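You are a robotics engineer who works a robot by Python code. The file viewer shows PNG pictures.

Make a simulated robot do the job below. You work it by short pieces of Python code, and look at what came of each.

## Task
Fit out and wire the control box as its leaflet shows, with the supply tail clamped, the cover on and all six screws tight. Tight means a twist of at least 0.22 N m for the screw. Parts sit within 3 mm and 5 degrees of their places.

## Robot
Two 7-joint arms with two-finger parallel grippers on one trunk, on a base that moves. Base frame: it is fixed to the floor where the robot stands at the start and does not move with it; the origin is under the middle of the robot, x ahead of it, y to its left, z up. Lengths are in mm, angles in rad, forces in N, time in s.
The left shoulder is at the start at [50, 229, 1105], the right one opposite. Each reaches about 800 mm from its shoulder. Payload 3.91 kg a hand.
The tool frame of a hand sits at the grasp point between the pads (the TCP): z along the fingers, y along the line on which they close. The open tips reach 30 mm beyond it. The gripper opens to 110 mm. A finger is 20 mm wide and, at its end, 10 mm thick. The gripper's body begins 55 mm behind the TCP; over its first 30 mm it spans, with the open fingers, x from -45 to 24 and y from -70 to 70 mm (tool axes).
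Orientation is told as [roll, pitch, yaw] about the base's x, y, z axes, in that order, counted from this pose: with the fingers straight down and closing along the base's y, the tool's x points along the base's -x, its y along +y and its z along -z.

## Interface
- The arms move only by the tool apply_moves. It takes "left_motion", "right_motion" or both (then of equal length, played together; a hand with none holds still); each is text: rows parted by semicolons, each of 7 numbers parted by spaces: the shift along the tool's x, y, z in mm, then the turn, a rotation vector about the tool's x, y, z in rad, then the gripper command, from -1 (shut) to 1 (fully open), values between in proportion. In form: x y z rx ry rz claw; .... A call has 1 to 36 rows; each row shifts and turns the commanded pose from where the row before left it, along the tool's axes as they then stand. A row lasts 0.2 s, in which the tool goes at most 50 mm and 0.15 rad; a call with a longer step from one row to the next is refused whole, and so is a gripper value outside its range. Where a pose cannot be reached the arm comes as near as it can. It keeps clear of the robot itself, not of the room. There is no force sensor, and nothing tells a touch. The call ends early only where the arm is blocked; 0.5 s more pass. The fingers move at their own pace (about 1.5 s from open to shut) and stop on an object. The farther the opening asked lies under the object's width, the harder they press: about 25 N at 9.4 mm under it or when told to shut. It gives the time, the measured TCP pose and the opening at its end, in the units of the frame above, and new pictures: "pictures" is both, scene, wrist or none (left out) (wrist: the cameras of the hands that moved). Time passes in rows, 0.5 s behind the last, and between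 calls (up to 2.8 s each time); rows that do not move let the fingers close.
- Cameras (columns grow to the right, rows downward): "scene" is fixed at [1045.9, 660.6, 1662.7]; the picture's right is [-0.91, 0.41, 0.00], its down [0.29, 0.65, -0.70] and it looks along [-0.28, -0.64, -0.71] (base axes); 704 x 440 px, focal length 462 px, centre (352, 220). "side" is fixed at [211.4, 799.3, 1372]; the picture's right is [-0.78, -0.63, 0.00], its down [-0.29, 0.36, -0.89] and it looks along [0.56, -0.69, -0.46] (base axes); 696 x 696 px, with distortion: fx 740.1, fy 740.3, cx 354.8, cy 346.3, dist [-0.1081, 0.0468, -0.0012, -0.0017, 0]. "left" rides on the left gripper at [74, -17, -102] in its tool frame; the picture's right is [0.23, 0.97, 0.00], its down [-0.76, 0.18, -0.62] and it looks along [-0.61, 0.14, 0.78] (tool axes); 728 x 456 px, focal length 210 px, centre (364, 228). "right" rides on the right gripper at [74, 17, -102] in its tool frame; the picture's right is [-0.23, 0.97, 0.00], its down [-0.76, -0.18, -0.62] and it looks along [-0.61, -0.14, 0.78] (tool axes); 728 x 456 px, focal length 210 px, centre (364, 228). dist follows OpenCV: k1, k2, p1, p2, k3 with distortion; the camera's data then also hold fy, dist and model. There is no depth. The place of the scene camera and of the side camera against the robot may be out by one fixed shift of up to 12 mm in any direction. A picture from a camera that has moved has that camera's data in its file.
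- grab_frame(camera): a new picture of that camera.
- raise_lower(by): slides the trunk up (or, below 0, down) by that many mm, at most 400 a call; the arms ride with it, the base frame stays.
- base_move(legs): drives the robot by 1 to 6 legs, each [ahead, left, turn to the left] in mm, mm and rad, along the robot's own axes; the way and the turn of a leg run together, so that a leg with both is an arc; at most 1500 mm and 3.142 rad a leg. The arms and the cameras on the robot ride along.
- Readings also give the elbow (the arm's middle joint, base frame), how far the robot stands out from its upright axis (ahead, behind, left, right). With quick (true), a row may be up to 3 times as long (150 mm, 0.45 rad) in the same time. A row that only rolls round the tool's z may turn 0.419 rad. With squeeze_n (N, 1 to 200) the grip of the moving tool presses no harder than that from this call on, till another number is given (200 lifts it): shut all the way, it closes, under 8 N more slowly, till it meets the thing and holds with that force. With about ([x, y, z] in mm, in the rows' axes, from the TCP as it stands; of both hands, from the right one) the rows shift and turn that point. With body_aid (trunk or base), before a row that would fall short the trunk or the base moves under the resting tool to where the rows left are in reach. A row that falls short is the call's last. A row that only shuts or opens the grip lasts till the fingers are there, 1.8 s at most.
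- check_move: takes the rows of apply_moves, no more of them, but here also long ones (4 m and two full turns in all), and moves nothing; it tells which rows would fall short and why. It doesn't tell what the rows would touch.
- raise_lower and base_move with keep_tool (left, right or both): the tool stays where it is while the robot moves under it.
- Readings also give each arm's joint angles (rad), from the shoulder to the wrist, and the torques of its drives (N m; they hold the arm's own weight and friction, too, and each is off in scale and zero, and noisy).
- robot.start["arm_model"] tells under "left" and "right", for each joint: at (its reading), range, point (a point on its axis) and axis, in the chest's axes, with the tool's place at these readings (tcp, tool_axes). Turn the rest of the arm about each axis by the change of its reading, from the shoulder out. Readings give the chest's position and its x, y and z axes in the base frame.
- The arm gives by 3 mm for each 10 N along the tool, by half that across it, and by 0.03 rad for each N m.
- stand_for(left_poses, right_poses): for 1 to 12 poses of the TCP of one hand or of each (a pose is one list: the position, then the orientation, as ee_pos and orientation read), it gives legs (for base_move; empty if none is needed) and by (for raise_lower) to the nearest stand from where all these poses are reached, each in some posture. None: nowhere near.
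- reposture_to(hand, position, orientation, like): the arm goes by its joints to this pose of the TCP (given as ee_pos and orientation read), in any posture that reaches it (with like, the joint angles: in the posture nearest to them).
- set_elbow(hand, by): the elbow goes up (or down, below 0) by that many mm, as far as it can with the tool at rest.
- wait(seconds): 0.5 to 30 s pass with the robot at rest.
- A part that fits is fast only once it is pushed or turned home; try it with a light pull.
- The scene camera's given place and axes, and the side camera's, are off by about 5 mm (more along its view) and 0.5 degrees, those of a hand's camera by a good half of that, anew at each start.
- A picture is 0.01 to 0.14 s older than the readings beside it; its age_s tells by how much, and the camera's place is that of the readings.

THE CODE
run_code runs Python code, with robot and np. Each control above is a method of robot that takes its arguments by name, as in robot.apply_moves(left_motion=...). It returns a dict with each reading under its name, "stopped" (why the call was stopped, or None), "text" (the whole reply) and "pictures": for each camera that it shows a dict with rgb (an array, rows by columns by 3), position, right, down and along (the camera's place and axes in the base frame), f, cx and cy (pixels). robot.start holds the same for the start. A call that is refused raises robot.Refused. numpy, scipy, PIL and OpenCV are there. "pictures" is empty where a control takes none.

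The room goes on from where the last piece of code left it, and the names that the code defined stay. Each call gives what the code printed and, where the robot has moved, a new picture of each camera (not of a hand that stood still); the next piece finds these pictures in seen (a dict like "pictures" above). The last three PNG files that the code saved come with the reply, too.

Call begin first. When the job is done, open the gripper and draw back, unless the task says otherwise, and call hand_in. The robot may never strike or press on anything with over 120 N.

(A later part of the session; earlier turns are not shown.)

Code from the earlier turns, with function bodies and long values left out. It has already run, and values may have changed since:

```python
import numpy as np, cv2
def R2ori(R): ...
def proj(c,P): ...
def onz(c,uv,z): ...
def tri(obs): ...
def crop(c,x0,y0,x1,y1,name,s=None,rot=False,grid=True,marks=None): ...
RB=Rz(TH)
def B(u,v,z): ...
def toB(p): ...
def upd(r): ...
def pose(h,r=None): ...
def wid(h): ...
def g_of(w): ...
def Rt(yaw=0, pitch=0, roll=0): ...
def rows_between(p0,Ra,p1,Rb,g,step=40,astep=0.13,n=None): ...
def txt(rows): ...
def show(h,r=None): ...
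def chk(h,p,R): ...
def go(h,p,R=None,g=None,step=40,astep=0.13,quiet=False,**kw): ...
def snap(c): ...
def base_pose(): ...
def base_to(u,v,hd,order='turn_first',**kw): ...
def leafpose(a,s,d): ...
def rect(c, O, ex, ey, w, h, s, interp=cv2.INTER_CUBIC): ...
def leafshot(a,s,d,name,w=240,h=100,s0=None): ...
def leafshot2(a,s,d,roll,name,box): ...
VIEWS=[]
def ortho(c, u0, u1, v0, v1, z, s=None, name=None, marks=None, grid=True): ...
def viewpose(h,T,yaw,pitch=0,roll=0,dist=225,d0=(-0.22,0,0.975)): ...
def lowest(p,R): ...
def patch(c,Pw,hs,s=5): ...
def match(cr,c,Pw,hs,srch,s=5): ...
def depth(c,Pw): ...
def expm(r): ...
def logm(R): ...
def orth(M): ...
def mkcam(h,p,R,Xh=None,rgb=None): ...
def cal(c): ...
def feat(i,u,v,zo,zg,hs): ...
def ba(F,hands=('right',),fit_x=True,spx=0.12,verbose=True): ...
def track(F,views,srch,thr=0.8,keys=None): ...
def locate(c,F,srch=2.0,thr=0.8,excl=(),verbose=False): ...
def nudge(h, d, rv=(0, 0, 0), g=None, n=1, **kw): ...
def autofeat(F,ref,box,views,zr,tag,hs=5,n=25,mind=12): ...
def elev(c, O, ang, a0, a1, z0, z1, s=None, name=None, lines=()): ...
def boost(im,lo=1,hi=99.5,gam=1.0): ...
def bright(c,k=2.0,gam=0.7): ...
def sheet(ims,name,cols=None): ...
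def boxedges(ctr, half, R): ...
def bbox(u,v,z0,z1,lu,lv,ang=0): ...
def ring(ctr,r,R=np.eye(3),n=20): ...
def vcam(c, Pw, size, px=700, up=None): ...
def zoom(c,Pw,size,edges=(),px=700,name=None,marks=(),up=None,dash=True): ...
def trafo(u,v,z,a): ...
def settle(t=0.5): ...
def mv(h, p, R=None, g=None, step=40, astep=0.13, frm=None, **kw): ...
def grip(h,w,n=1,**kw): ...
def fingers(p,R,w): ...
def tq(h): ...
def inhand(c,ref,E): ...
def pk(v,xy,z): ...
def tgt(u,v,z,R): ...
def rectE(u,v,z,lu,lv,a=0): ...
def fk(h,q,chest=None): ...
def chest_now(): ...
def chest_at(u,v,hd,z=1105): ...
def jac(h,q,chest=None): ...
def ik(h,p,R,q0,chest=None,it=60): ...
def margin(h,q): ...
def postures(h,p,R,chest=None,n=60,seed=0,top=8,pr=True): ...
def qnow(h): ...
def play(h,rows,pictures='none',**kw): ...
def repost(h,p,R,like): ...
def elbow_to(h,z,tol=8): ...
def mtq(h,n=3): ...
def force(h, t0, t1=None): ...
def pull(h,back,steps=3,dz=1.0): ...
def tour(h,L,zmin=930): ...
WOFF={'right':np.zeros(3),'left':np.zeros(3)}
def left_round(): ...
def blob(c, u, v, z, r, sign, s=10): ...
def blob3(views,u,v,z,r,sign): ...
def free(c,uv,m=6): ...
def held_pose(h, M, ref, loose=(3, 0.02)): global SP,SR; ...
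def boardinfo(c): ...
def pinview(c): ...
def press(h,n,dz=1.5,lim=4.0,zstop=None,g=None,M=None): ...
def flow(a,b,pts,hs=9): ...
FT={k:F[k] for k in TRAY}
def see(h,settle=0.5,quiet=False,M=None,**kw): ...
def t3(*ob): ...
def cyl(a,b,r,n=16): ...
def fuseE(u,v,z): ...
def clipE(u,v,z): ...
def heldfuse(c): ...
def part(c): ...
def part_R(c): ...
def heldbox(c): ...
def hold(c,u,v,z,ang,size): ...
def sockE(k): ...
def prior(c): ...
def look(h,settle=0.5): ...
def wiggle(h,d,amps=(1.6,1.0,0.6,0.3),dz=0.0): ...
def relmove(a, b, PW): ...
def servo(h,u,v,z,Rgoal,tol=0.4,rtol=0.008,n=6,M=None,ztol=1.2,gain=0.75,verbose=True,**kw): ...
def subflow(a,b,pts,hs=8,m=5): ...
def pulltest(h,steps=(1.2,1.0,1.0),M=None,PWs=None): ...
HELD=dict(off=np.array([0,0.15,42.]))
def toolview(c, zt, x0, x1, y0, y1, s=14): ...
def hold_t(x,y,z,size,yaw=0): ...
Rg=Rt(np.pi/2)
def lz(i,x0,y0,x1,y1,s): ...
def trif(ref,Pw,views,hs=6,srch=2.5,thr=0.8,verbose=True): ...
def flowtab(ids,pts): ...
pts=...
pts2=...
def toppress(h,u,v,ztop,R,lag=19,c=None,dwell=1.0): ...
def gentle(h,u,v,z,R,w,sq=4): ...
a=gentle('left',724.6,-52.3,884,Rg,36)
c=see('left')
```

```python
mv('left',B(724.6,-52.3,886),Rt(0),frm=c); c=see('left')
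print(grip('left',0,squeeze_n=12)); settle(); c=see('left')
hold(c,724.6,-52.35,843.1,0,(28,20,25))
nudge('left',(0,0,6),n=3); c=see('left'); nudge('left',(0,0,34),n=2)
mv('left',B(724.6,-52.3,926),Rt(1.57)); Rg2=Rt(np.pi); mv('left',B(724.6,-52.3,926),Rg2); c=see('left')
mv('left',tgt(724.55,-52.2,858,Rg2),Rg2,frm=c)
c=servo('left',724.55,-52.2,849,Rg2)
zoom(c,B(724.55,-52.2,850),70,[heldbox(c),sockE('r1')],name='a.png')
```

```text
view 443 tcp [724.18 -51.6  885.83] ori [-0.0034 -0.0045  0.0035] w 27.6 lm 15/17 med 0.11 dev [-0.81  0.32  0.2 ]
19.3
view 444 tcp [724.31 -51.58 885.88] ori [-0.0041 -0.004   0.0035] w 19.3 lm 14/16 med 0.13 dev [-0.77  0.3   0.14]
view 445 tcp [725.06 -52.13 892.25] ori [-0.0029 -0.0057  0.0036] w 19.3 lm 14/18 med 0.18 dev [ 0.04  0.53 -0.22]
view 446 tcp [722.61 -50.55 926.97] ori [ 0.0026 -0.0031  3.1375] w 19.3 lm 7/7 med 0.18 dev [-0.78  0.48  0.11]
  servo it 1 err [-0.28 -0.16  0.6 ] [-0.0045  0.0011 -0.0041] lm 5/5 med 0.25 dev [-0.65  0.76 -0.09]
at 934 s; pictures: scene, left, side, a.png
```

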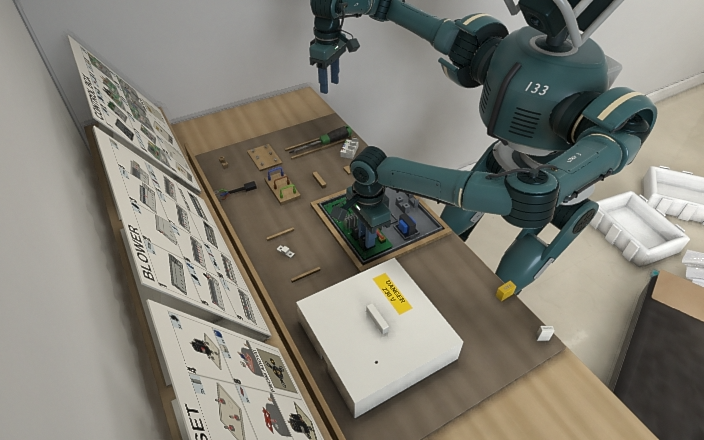

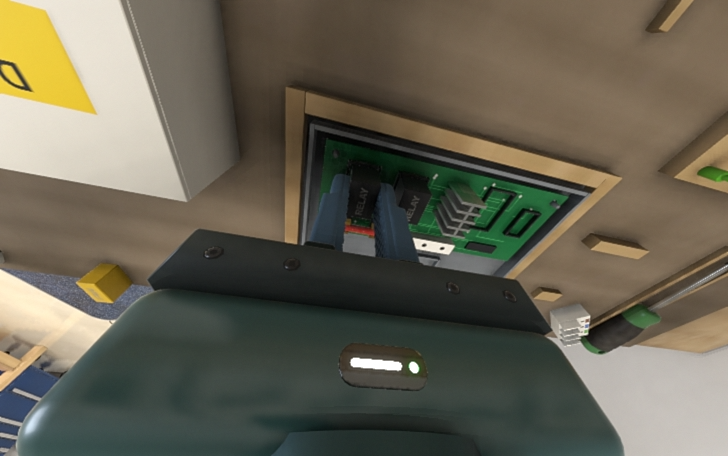

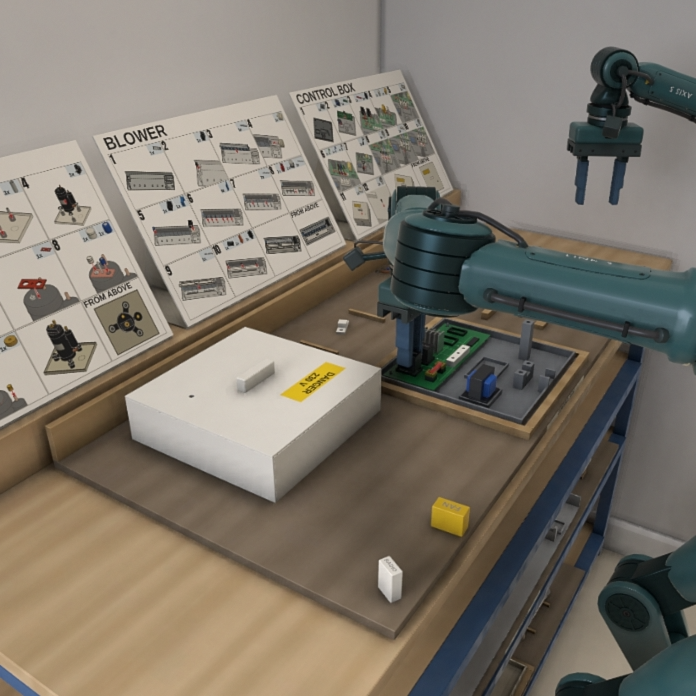

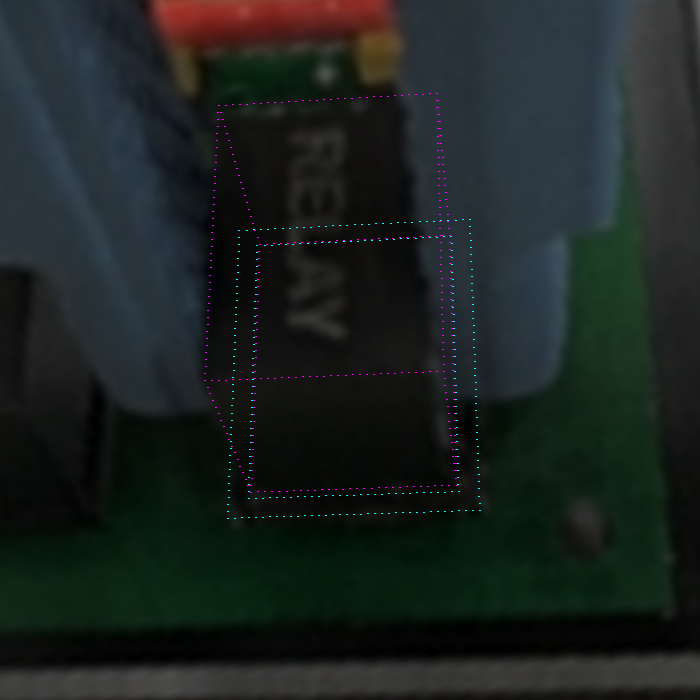

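```python
print(WOFF, HELD)
HELD['off'][1]=0.0
c=servo('left',724.55,-52.2,848.6,Rg2)
zoom(bright(c),B(724.55,-52.2,850),70,[heldbox(c),sockE('r1')],name='a.png')
c=press('left',10,dz=1.3,lim=2.5)
zoom(bright(c),B(724.55,-52.2,850),70,[heldbox(c),sockE('r1')],name='b.png')
```

```text
{'right': array([-0.36891628, -0.79303265, -0.3       ]), 'left': array([-0.18649832, -0.42146501,  0.4447817 ])} {'off': array([-0.11140518, -0.59493083, 42.77921143]), 'Rp': array([[-0.99998568, -0.00354384, -0.00401077],
       [-0.00352749,  0.99998547, -0.00407701],
       [ 0.00402516, -0.00406281, -0.99998365]]), 'size': (28, 20, 25)}
  servo it 4 err [-0.01  0.23 -0.77] [-0.0042  0.0012 -0.0056] lm 5/6 med 0.24 dev [-0.69  0.52  0.25]
cmd -1.3 lag 0.2 part [724.65 -52.39 848.26] ori [-0.004  0.002 -3.137] F [ 0.4  0.6 -0.3] w 19.3
cmd -2.6 lag -0.4 part [724.78 -52.54 846.44] ori [-0.003  0.002 -3.138] F [ 0.8 -0.6 -1.7] w 19.3
cmd -3.9 lag 0.5 part [724.53 -52.12 846.02] ori [-0.003  0.    -3.137] F [ 0.1 -0.1  0.7] w 19.3
cmd -5.2 lag -0.6 part [724.51 -52.26 843.65] ori [-0.004  0.001 -3.138] F [ 1.7 -0.4 -2.3] w 19.3
cmd -6.5 lag 0.3 part [724.55 -52.11 843.18] ori [-0.003  0.    -3.137] F [-0.7  0.1  3.4] w 19.3
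cmd -7.8 lag 1.6 part [724.26 -51.7  843.24] ori [-0.003 -0.    -3.137] F [ 1.9 -0.4  3.9] w 19.3
cmd -9.1 lag 2.8 part [724.25 -51.72 843.1 ] ori [-0.002  0.    -3.137] F [0.8 0.4 7.1] w 19.3
at 946 s; pictures: scene, left, side, a.png, b.png
```

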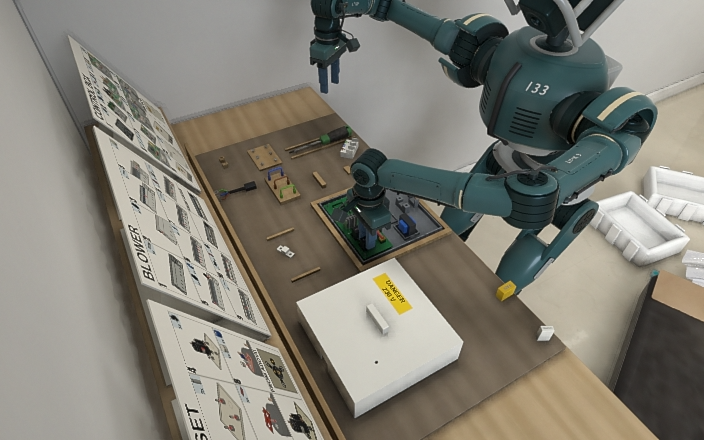

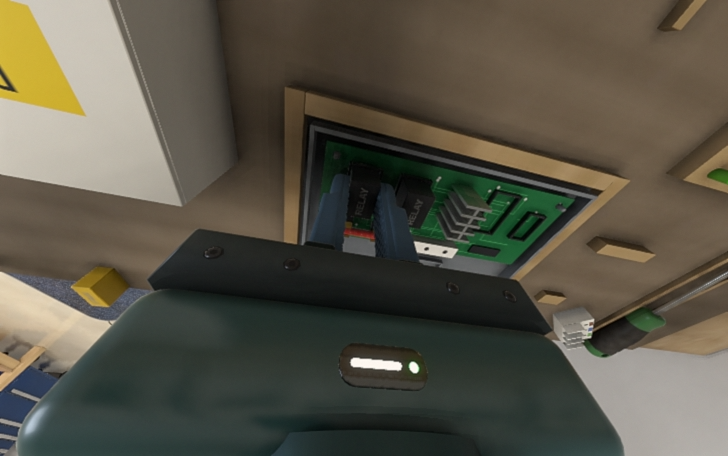

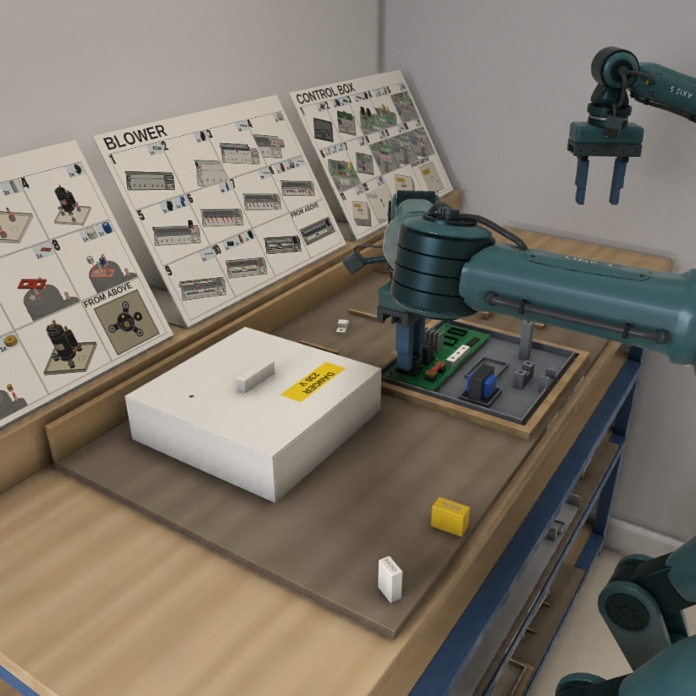

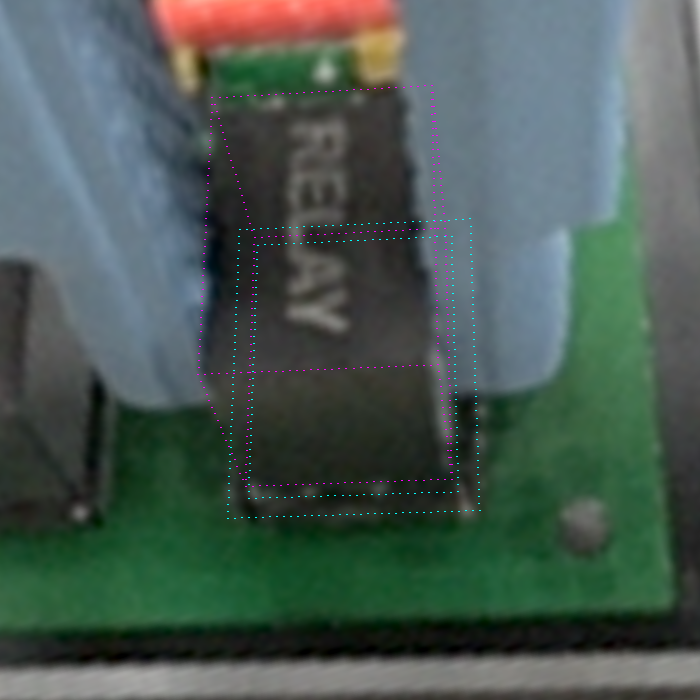

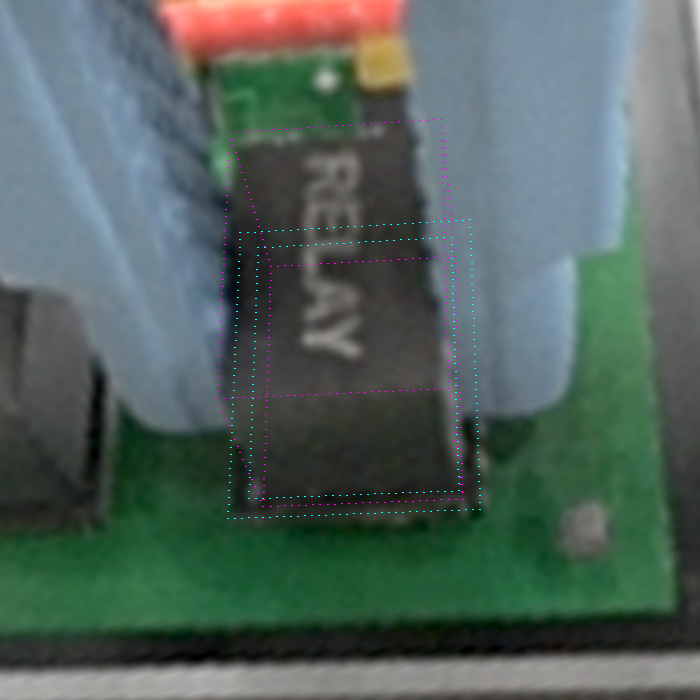

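```python
nudge('left',(0,0,2.6)); grip('left',28,squeeze_n=200); c=see('left')
mv('left',B(724.6,-52.3,912),Rg2,frm=c); mv('left',B(724.6,-52.3,912),Rg)
print('relay2 flipped press'); toppress('left',724.6,-52.3,868.1,Rg); a=gentle('left',724.6,-52.3,884,Rg,36); flowtab(a,dict(own=(724.6,-52.3,868),**pts))
```

```text
view 462 tcp [724.36 -51.94 884.96] ori [-0.0039  0.0003 -3.138 ] w 28.2 lm 5/5 med 0.17 dev [-0.64  0.21  0.47]
relay2 flipped press
  pressed: tip-31.8 at [724.4  -52.71 868.1 ] F [-4.9  3.7 33.7]
  grip [723.45 -52.89 883.34] -> [724.06 -53.35 883.31] 27.7
  pull 2.5: rise vs board 2.54 read 2.40
470 884.9 own (0.0,0.0)[per mm 0.0,-0.8] | heat (1.6,-2.0)[per mm -0.2,-0.1] | ysock out | ph (0.1,-2.0)[per mm -0.7,-0.3] | tsock (-0.1,-2.2)[per mm -1.3,0.1] | clR (-1.4,-3.2)[per mm -2.0,-0.4] | stick (2.0,-3.0)[per mm 1.0,-0.5] | strap out
at 970 s; pictures: scene, left, side
```

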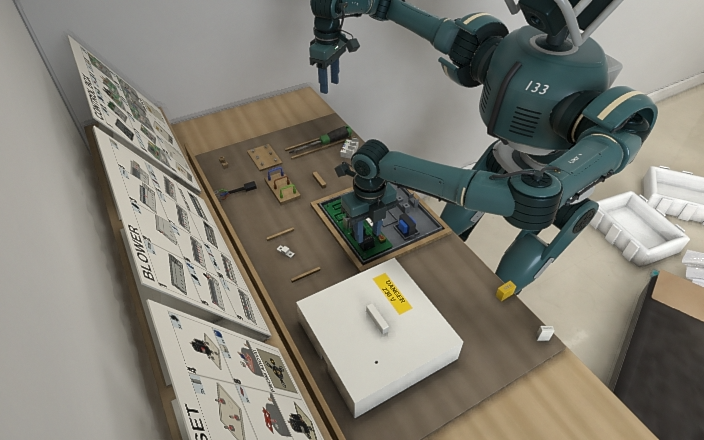

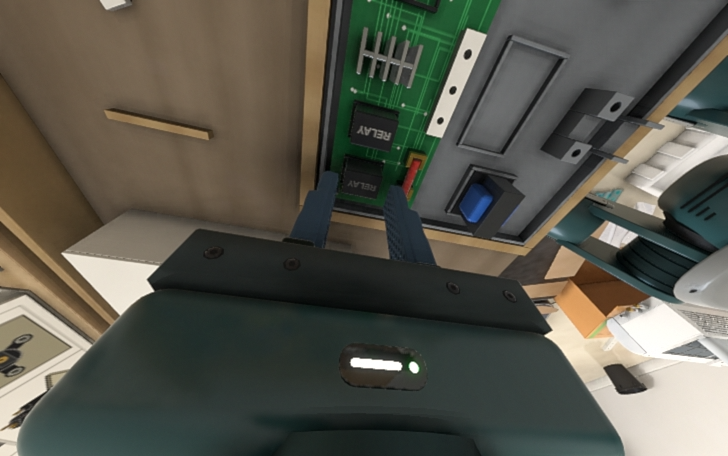

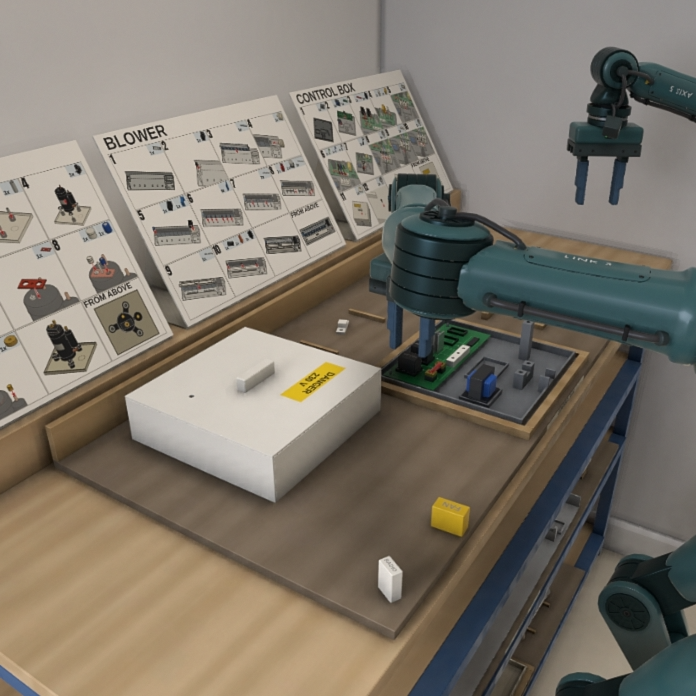

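```python
def trackpos(ref,P0,ids,hs=6):
    cr=cal(ref); Q=B(*P0); out=[]
    for i in ids:
        cc=cal(i)
        if 'est' not in VIEWS[i] or depth(cc,Q)<30 or not free(cc,proj(cc,Q)[0],2): continue
        m,sc=match(cr,cc,Q,hs,2.5)
        if m is not None and sc>0.75: out.append((i,toB(onz(cc,m,P0[2]))[:2].round(2).tolist(),cc['w'],round(cc['tcp'][2])))
    return out
for r_ in trackpos(336,(724.5,-89.5,868.1),list(range(298,len(VIEWS)))): 
    if r_[3]>880 and (r_[2]>30 or r_[2]<1) and r_[3]!=900: print('R1',r_)
for r_ in trackpos(345,(724.6,-52.3,868.1),list(range(316,446))): 
    if r_[3]>880 and (r_[2]>30 or r_[2]<1) and r_[3]!=900: print('R2',r_)
```

```text
R1 (317, [724.51, -89.42], 38.0, 883)
R1 (325, [724.51, -89.39], 0.0, 906)
R1 (336, [724.5, -89.5], 0.0, 905)
R1 (337, [724.51, -89.47], 37.9, 905)
R1 (338, [724.52, -89.42], 37.9, 883)
R1 (344, [724.43, -89.36], 38.0, 882)
R1 (345, [724.45, -89.35], 38.0, 906)
R1 (346, [724.46, -89.31], 38.0, 904)
R1 (347, [724.48, -89.31], 38.0, 886)
R1 (352, [724.87, -88.97], 38.1, 885)
R1 (353, [724.85, -88.96], 38.1, 916)
R1 (354, [724.89, -89.04], 38.1, 936)
R1 (355, [724.73, -89.0], 38.1, 935)
R1 (356, [724.85, -89.02], 38.1, 935)
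R1 (357, [724.87, -89.01], 0.0, 925)
R1 (358, [724.88, -89.02], 0.0, 903)
R1 (359, [724.88, -88.99], 0.0, 903)
R1 (369, [724.86, -89.09], 38.2, 906)
R1 (370, [724.93, -89.05], 38.2, 883)
R1 (389, [724.65, -89.09], 38.1, 882)
R1 (390, [724.61, -89.1], 0.1, 908)
R1 (400, [724.54, -89.31], 38.0, 910)
R1 (401, [724.48, -89.33], 38.0, 883)
R1 (409, [724.49, -89.27], 37.9, 882)
R1 (410, [724.52, -89.38], 37.9, 882)
R1 (416, [724.95, -89.65], 38.0, 881)
R1 (417, [724.89, -89.69], 36.1, 909)
R1 (418, [724.87, -89.7], 36.1, 883)
R1 (421, [724.88, -89.64], 35.5, 883)
R1 (426, [724.56, -89.38], 36.0, 909)
R1 (427, [724.49, -89.33], 36.0, 883)
R1 (430, [724.55, -89.33], 35.7, 884)
R1 (431, [724.52, -89.54], 0.0, 912)
R1 (432, [724.53, -89.56], 0.0, 904)
R1 (434, [724.51, -89.52], 0.0, 907)
R1 (435, [724.53, -89.52], 36.0, 908)
R1 (436, [724.54, -89.44], 36.0, 884)
R1 (439, [724.41, -89.27], 35.6, 883)
R1 (440, [724.4, -89.26], 35.6, 909)
R1 (463, [724.41, -89.24], 0.0, 913)
R1 (464, [724.47, -89.27], 0.0, 903)
R1 (466, [724.46, -89.34], 0.0, 909)
R1 (467, [724.44, -89.31], 36.1, 909)
R1 (468, [724.39, -89.34], 36.1, 883)
R1 (471, [724.49, -89.4], 35.5, 883)
R2 (317, [724.32, -52.07], 38.0, 883)
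R2 (337, [724.47, -52.25], 37.9, 905)
R2 (338, [724.4, -52.15], 37.9, 883)
R2 (344, [724.55, -52.25], 38.0, 882)
R2 (345, [724.59, -52.31], 38.0, 906)
R2 (346, [724.6, -52.17], 38.0, 904)
R2 (347, [724.69, -52.07], 38.0, 886)
R2 (352, [724.63, -52.17], 38.1, 885)
R2 (353, [724.66, -52.17], 38.1, 916)
R2 (355, [724.61, -52.3], 38.1, 935)
R2 (356, [724.67, -52.29], 38.1, 935)
R2 (369, [724.25, -52.15], 38.2, 906)
R2 (370, [724.34, -52.11], 38.2, 883)
R2 (389, [724.09, -51.84], 38.1, 882)
R2 (400, [724.1, -51.74], 38.0, 910)
R2 (401, [724.04, -51.74], 38.0, 883)
R2 (409, [724.03, -51.68], 37.9, 882)
R2 (410, [724.0, -51.82], 37.9, 882)
R2 (416, [724.21, -51.62], 38.0, 881)
R2 (417, [724.14, -51.63], 36.1, 909)
R2 (418, [724.13, -51.76], 36.1, 883)
R2 (421, [724.14, -51.65], 35.5, 883)
R2 (426, [724.26, -51.84], 36.0, 909)
R2 (427, [724.1, -51.63], 36.0, 883)
R2 (430, [724.25, -51.74], 35.7, 884)
R2 (435, [724.31, -52.14], 36.0, 908)
R2 (436, [724.44, -52.15], 36.0, 884)
R2 (439, [724.26, -52.12], 35.6, 883)
R2 (440, [724.07, -52.01], 35.6, 909)
at 970 s; pictures: none, as the robot has not moved
```

```python
c=see('left',quiet=True); mv('left',B(724.6,-52.3,925),Rg,g=-1,frm=c); c=see('left',quiet=True)
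mv('left',B(612.7,-51,925),Rg,frm=c); cT0=see('left')
zoom(cT0,B(612.7,-51,874),90,[fingers(B(612.7,-51,906),Rg,0)],name='a.png')
toppress('left',612.7,-51,873.9,Rg,lag=18)
mv('left',B(612.7,-51,925),Rg); cT1=see('left')
mv('left',B(727,-126.7,925),Rg,frm=cT1); cP0=see('left')
toppress('left',727,-126.7,875,Rg,lag=18)
mv('left',B(727,-126.7,925),Rg); cP1=see('left')
print(cP0['id'],cP1['id'])
```

```text
view 474 tcp [615.91 -53.1  927.76] ori [-0.0005 -0.0002  1.5759] w 0.1 lm 14/14 med 0.13 dev [-0.97  1.31 -0.23]
  pressed: tip-31.8 at [611.81 -50.89 875.09] F [-4.   6.7 46.7]
view 479 tcp [612.18 -51.08 925.82] ori [ 0.0032 -0.0018  1.5701] w 0.1 lm 13/13 med 0.12 dev [0.35 1.75 0.28]
view 480 tcp [ 728.43 -124.73  925.15] ori [-0.0019  0.002   1.5697] w 0.1 lm 15/15 med 0.08 dev [-0.52  0.93  0.63]
  pressed: tip-31.8 at [ 726.52 -127.98  875.18] F [-4.1  7.3 31.1]
view 485 tcp [ 725.69 -125.24  926.49] ori [-0.0015  0.001   1.5698] w 0.1 lm 15/15 med 0.06 dev [-0.29  1.01  0.07]
480 485
at 996 s; pictures: scene, left, side, a.png
```

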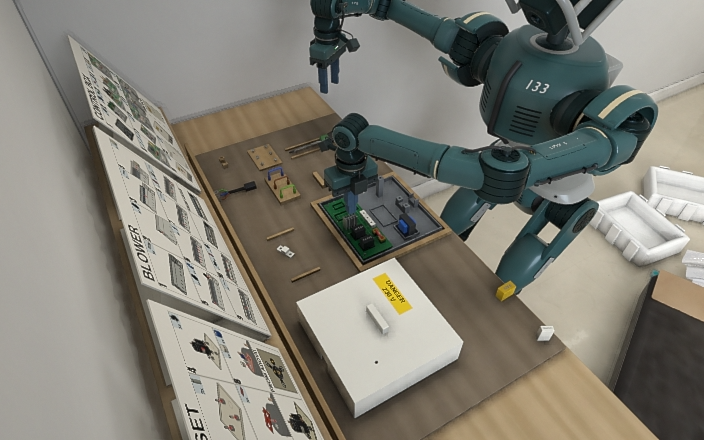

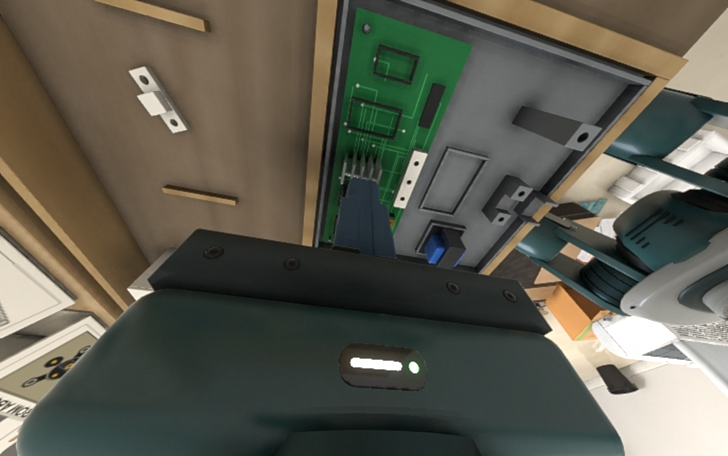

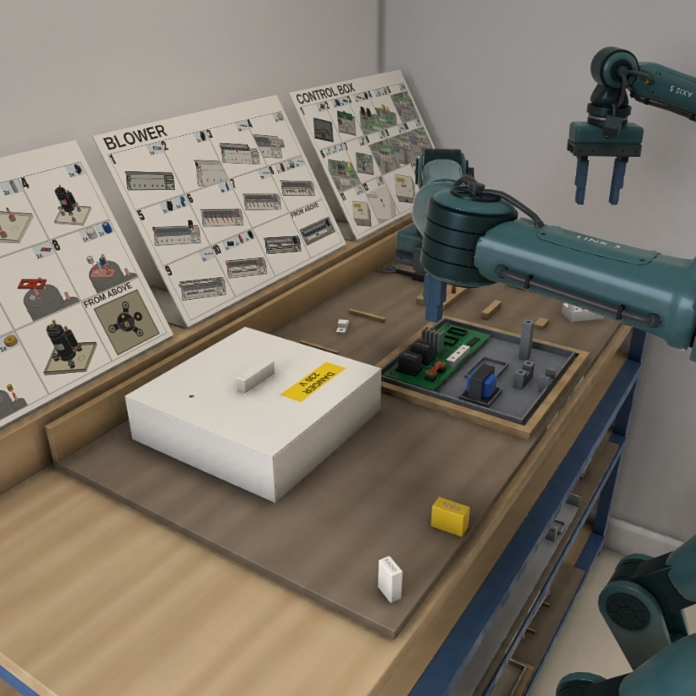

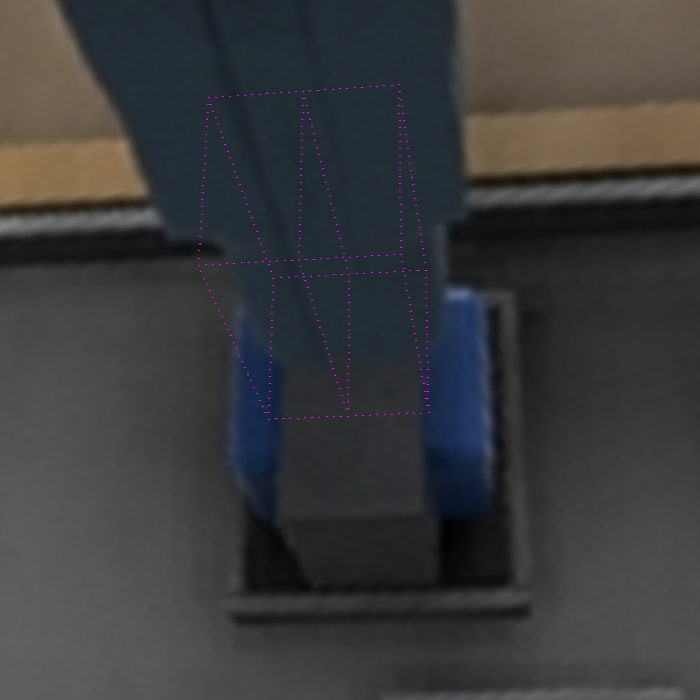

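```python
mv('left',B(724.6,-89.7,915),Rg,frm=cP1)
toppress('left',724.6,-89.7,868.1,Rg,lag=17)
mv('left',B(724.6,-52.3,915),Rg)
c=toppress('left',724.6,-52.3,868.1,Rg,lag=17)
mv('left',B(722,-52.3,912),Rg,g=g_of(40),frm=c); c=see('left')
print(trackpos(336,(724.5,-89.5,868.1),[c['id']]))
mv('left',B(722,-65,915),Rt(0),frm=c); c=see('left')
sheet([zoom(bright(c,1.5),B(686.35,-60.2,852),60,px=600),elev(bright(c,1.5),(686.35,-60.2),-np.pi/2,-30,30,835,870,s=12)],'a.png')
```

```text
locate: no landmarks
  pressed: tip-31.8 at [724.74 -88.52 868.11] F [-6.   6.1 34.3]
  pressed: tip-31.8 at [725.79 -52.67 868.05] F [-1.7  2.8 31.3]
   locate: no landmarks
view 494 tcp [723.59 -54.57 911.58] ori [ 0.0035 -0.0037  1.5729] w 39.9 
[]
view 495 tcp [720.6  -63.32 914.95] ori [ 0.0018 -0.0029 -0.0065] w 39.9 lm 18/20 med 0.10 dev [-1.02  0.81  0.23]
at 1018 s; pictures: scene, left, side, a.png
```

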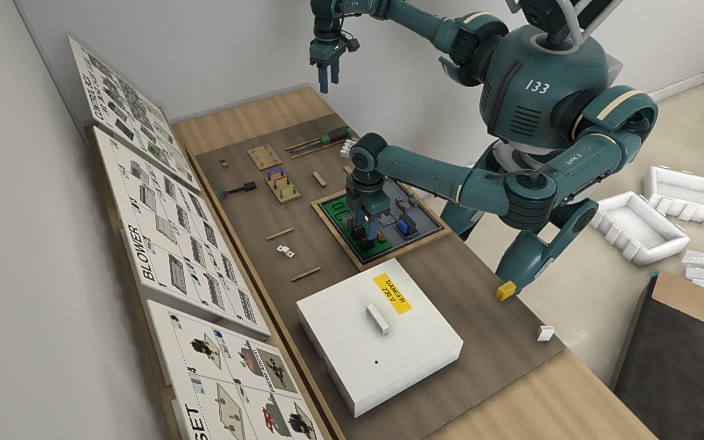

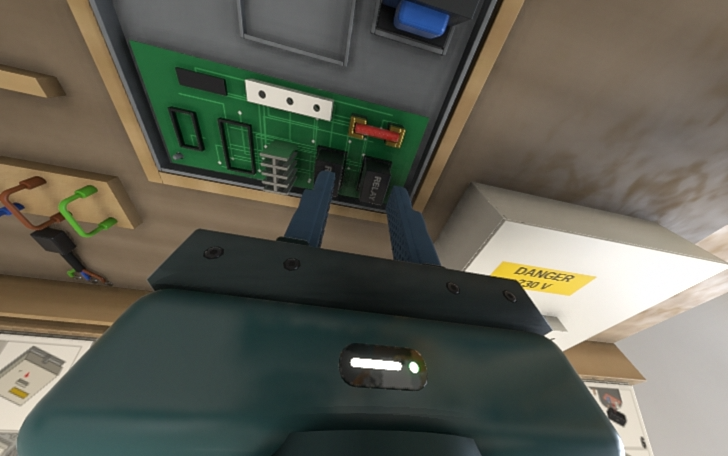

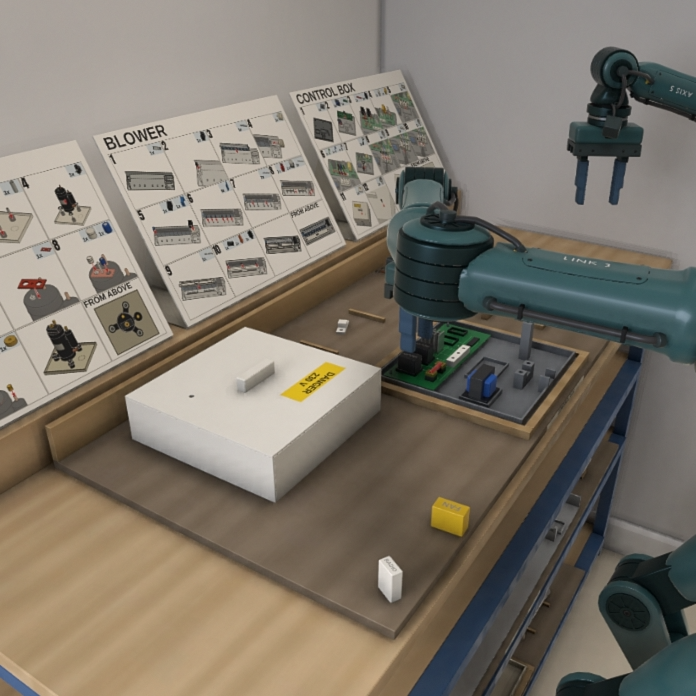

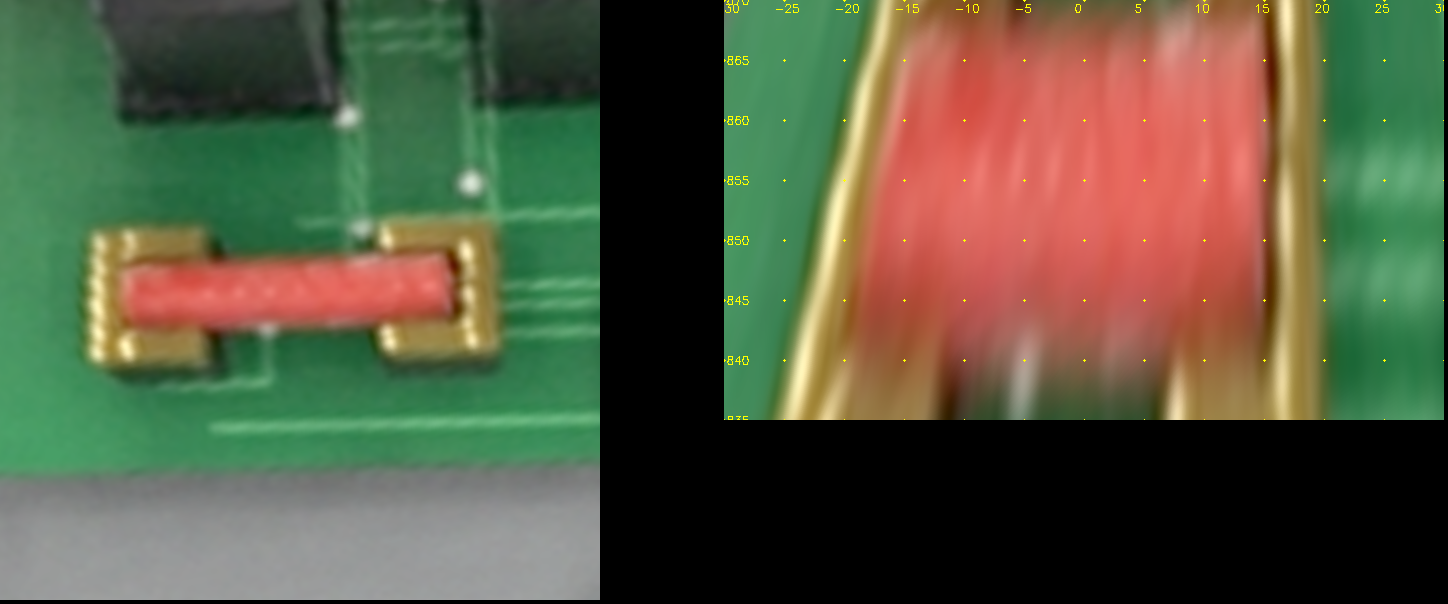

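```python
_see0=see
def see(h,settle=0.5,quiet=False,M=None,**kw):
    M_=FT if M is None else M
    raw=look(h,settle)
    if not M_: c=cal(raw)
    else:
        import io,contextlib
        best=None
        for s_ in (kw.pop('srch',2.5),4.5):
            with contextlib.redirect_stdout(io.StringIO()): c=locate(raw,M_,srch=s_,**kw)
            n=len(raw.get('lm',{})) if 'info' in c else 0
            if best is None or n>best[0]: best=(n,raw.get('est'),raw.get('lm'),c)
            if n>=4: break
        c=best[3]
        if best[1] is not None: raw['est']=best[1]; raw['lm']=best[2]
        if best[0]==0: print('   (no landmarks)')
    if not quiet: print('view',c['id'],'tcp',toB(c['tcp']).round(2),'ori',R2ori(RB.T@c['R']).round(4),'w',c['w'],c.get('info',''))
    return c
for k in ('f_cl1','f_cl2','f_pin','f_bc'): print(k,toB(FT[k]['P']).round(2))
sheet([elev(bright(cal(i),1.5),(686.35,-60.2),-np.pi/2,-30,30,838,866,s=11) for i in (239,240,288,356)],'a.png',cols=2)
```

```text
f_cl1 [692.56 -41.31 855.59]
f_cl2 [680.86 -41.05 855.59]
f_pin [742.2 -30.  846. ]
f_bc [670.75 -21.82 841.13]
at 1018 s; pictures: a.png
```

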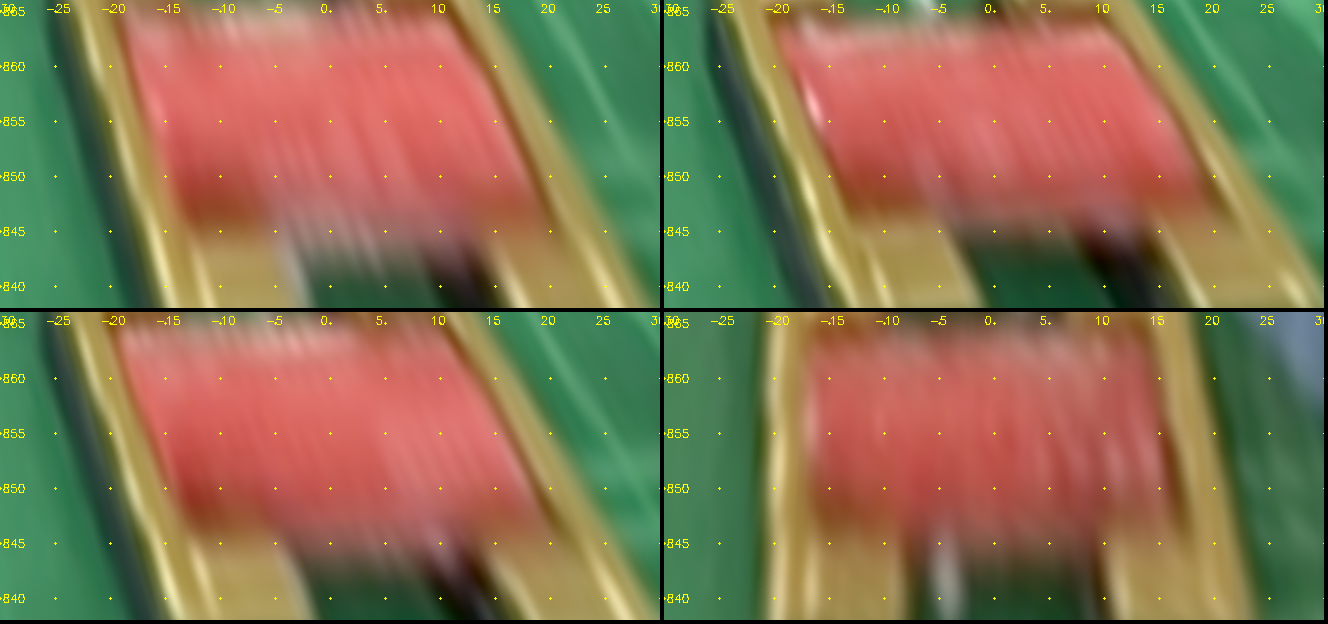

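```python
mv('left',B(686.35,-60.2,912),Rt(0),g=-1,frm=c)
c=toppress('left',686.35,-60.2,857.6,Rt(0),lag=11)
mv('left',B(700,-60,930),Rt(0),g=g_of(50),frm=c); c=see('left')
zoom(bright(c,1.5),B(686.35,-60.2,852),60,px=600,name='a.png')
mv('left',B(640,40,960),Rt(0.5),frm=c)
mv('left',B(560,205,925),Rt(0.057)); y1=see('left',M={})
mv('left',B(534.3,215,925),Rt(0.057+np.pi/2)); y2=see('left',M={})
sheet([ortho(x,505,565,175,235,858.5,s=11) for x in (y1,y2)],'b.png')
```

```text
pressed: tip-31.8 at [687.72 -59.22 856.58] F [-1.5  0.8 21.9]
view 500 tcp [699.31 -59.46 929.28] ori [-0.0009  0.006  -0.0045] w 50.4 lm 19/20 med 0.11 dev [-0.43  0.63 -0.05]
view 501 tcp [561.23 201.28 926.31] ori [0.0022 0.0007 0.0574] w 50.4 
view 502 tcp [533.7  215.98 924.26] ori [-0.0005 -0.0014  1.6286] w 50.4
at 1036 s; pictures: scene, left, side, a.png, b.png
```

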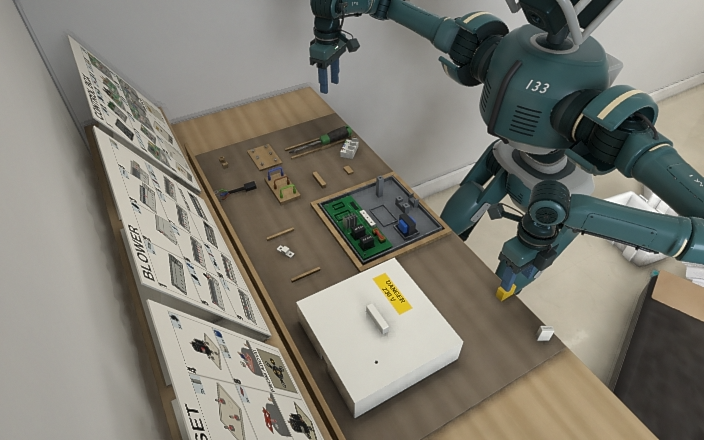

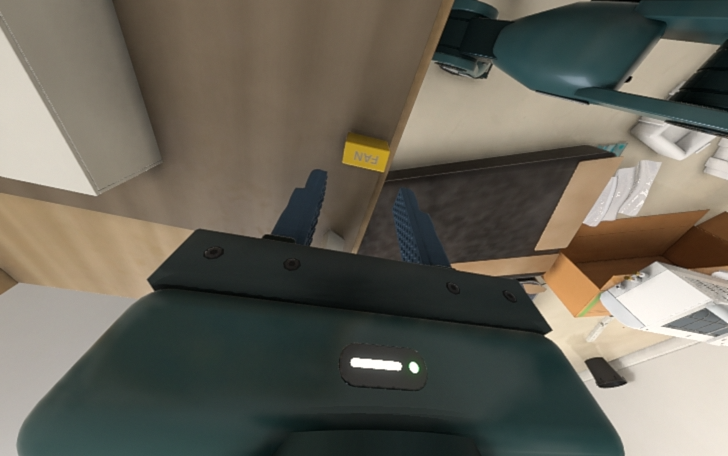

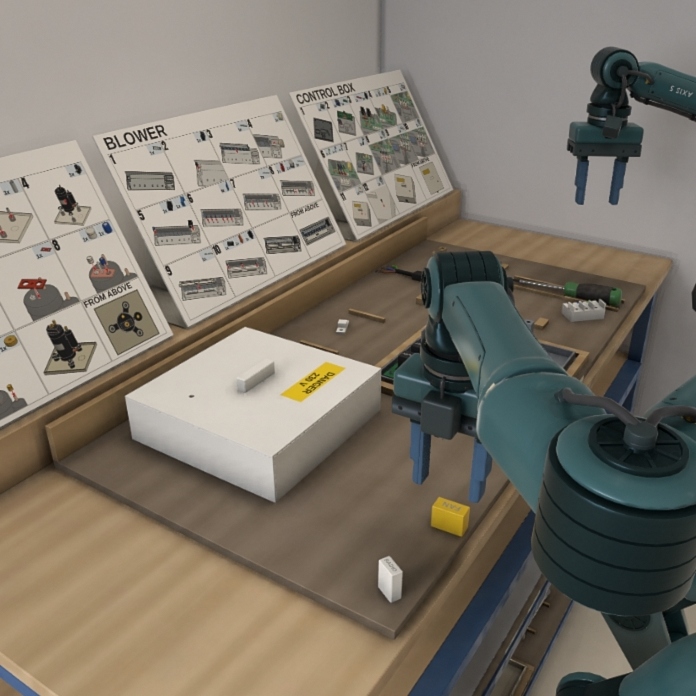

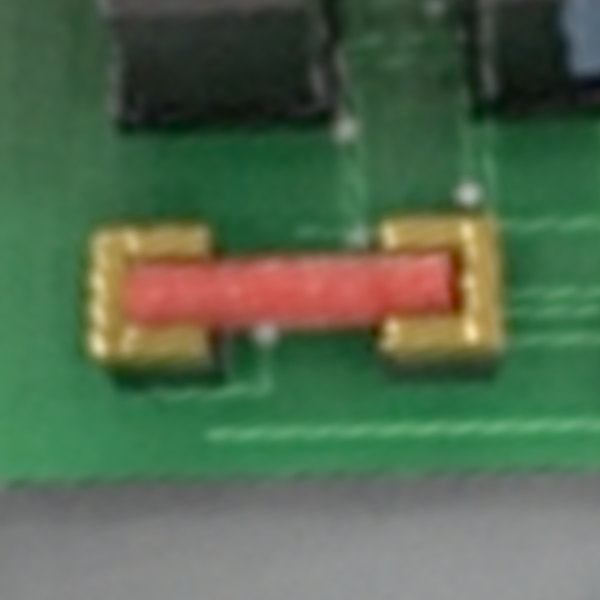

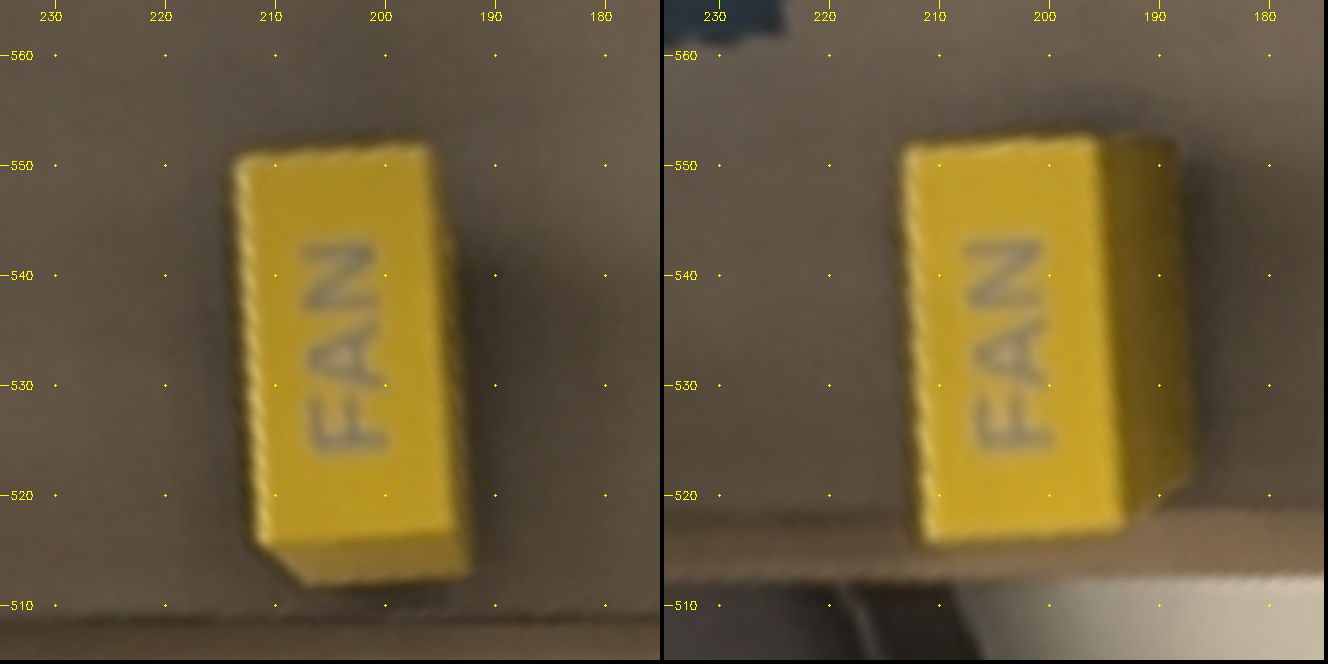

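```python
Ry_=Rt(0.057+np.pi/2)
mv('left',B(534.2,203.5,897),Ry_,g=g_of(46),frm=y2); c=see('left',M={})
mv('left',B(534.2,203.5,872),Ry_,frm=c); c=see('left',M={})
im1=zoom(c,B(534.2,203.5,850),70,[bbox(534.2,203.5,830.7,858.6,36,18,0.057)],px=600)
print(grip('left',0,squeeze_n=15)); settle(); c=see('left',M={})
hold(c,534.2,203.5,830.7,0.057,(36,18,28)); print(HELD)
HELD['off'][1]=0
im2=zoom(c,B(534.2,203.5,850),70,[heldbox(c)],px=600)
nudge('left',(0,0,30),n=3); c=see('left',M={})
im3=toolview(c,HELD['off'][2]-28,-25,25,-25,25,s=12)
sheet([im1,im2,im3],'a.png',cols=2)
```

```text
view 503 tcp [534.74 202.51 896.37] ori [-0.0004 -0.0016  1.6286] w 46.3 
view 504 tcp [534.94 202.89 872.27] ori [ 0.0002 -0.0014  1.6275] w 46.3 
35.0
view 505 tcp [534.95 202.94 872.32] ori [ 0.     -0.0013  1.6275] w 35.0 
{'off': array([-0.54699509,  0.71679537, 41.61806629]), 'Rp': array([[-0.0002953 , -0.99999907, -0.00132899],
       [-0.99999996,  0.00029526,  0.00002791],
       [-0.00002751,  0.001329  , -0.99999912]]), 'size': (36, 18, 28)}
view 506 tcp [533.54 205.29 901.54] ori [-0.0013 -0.0024  1.6292] w 35.0
at 1042 s; pictures: scene, left, side, a.png
```

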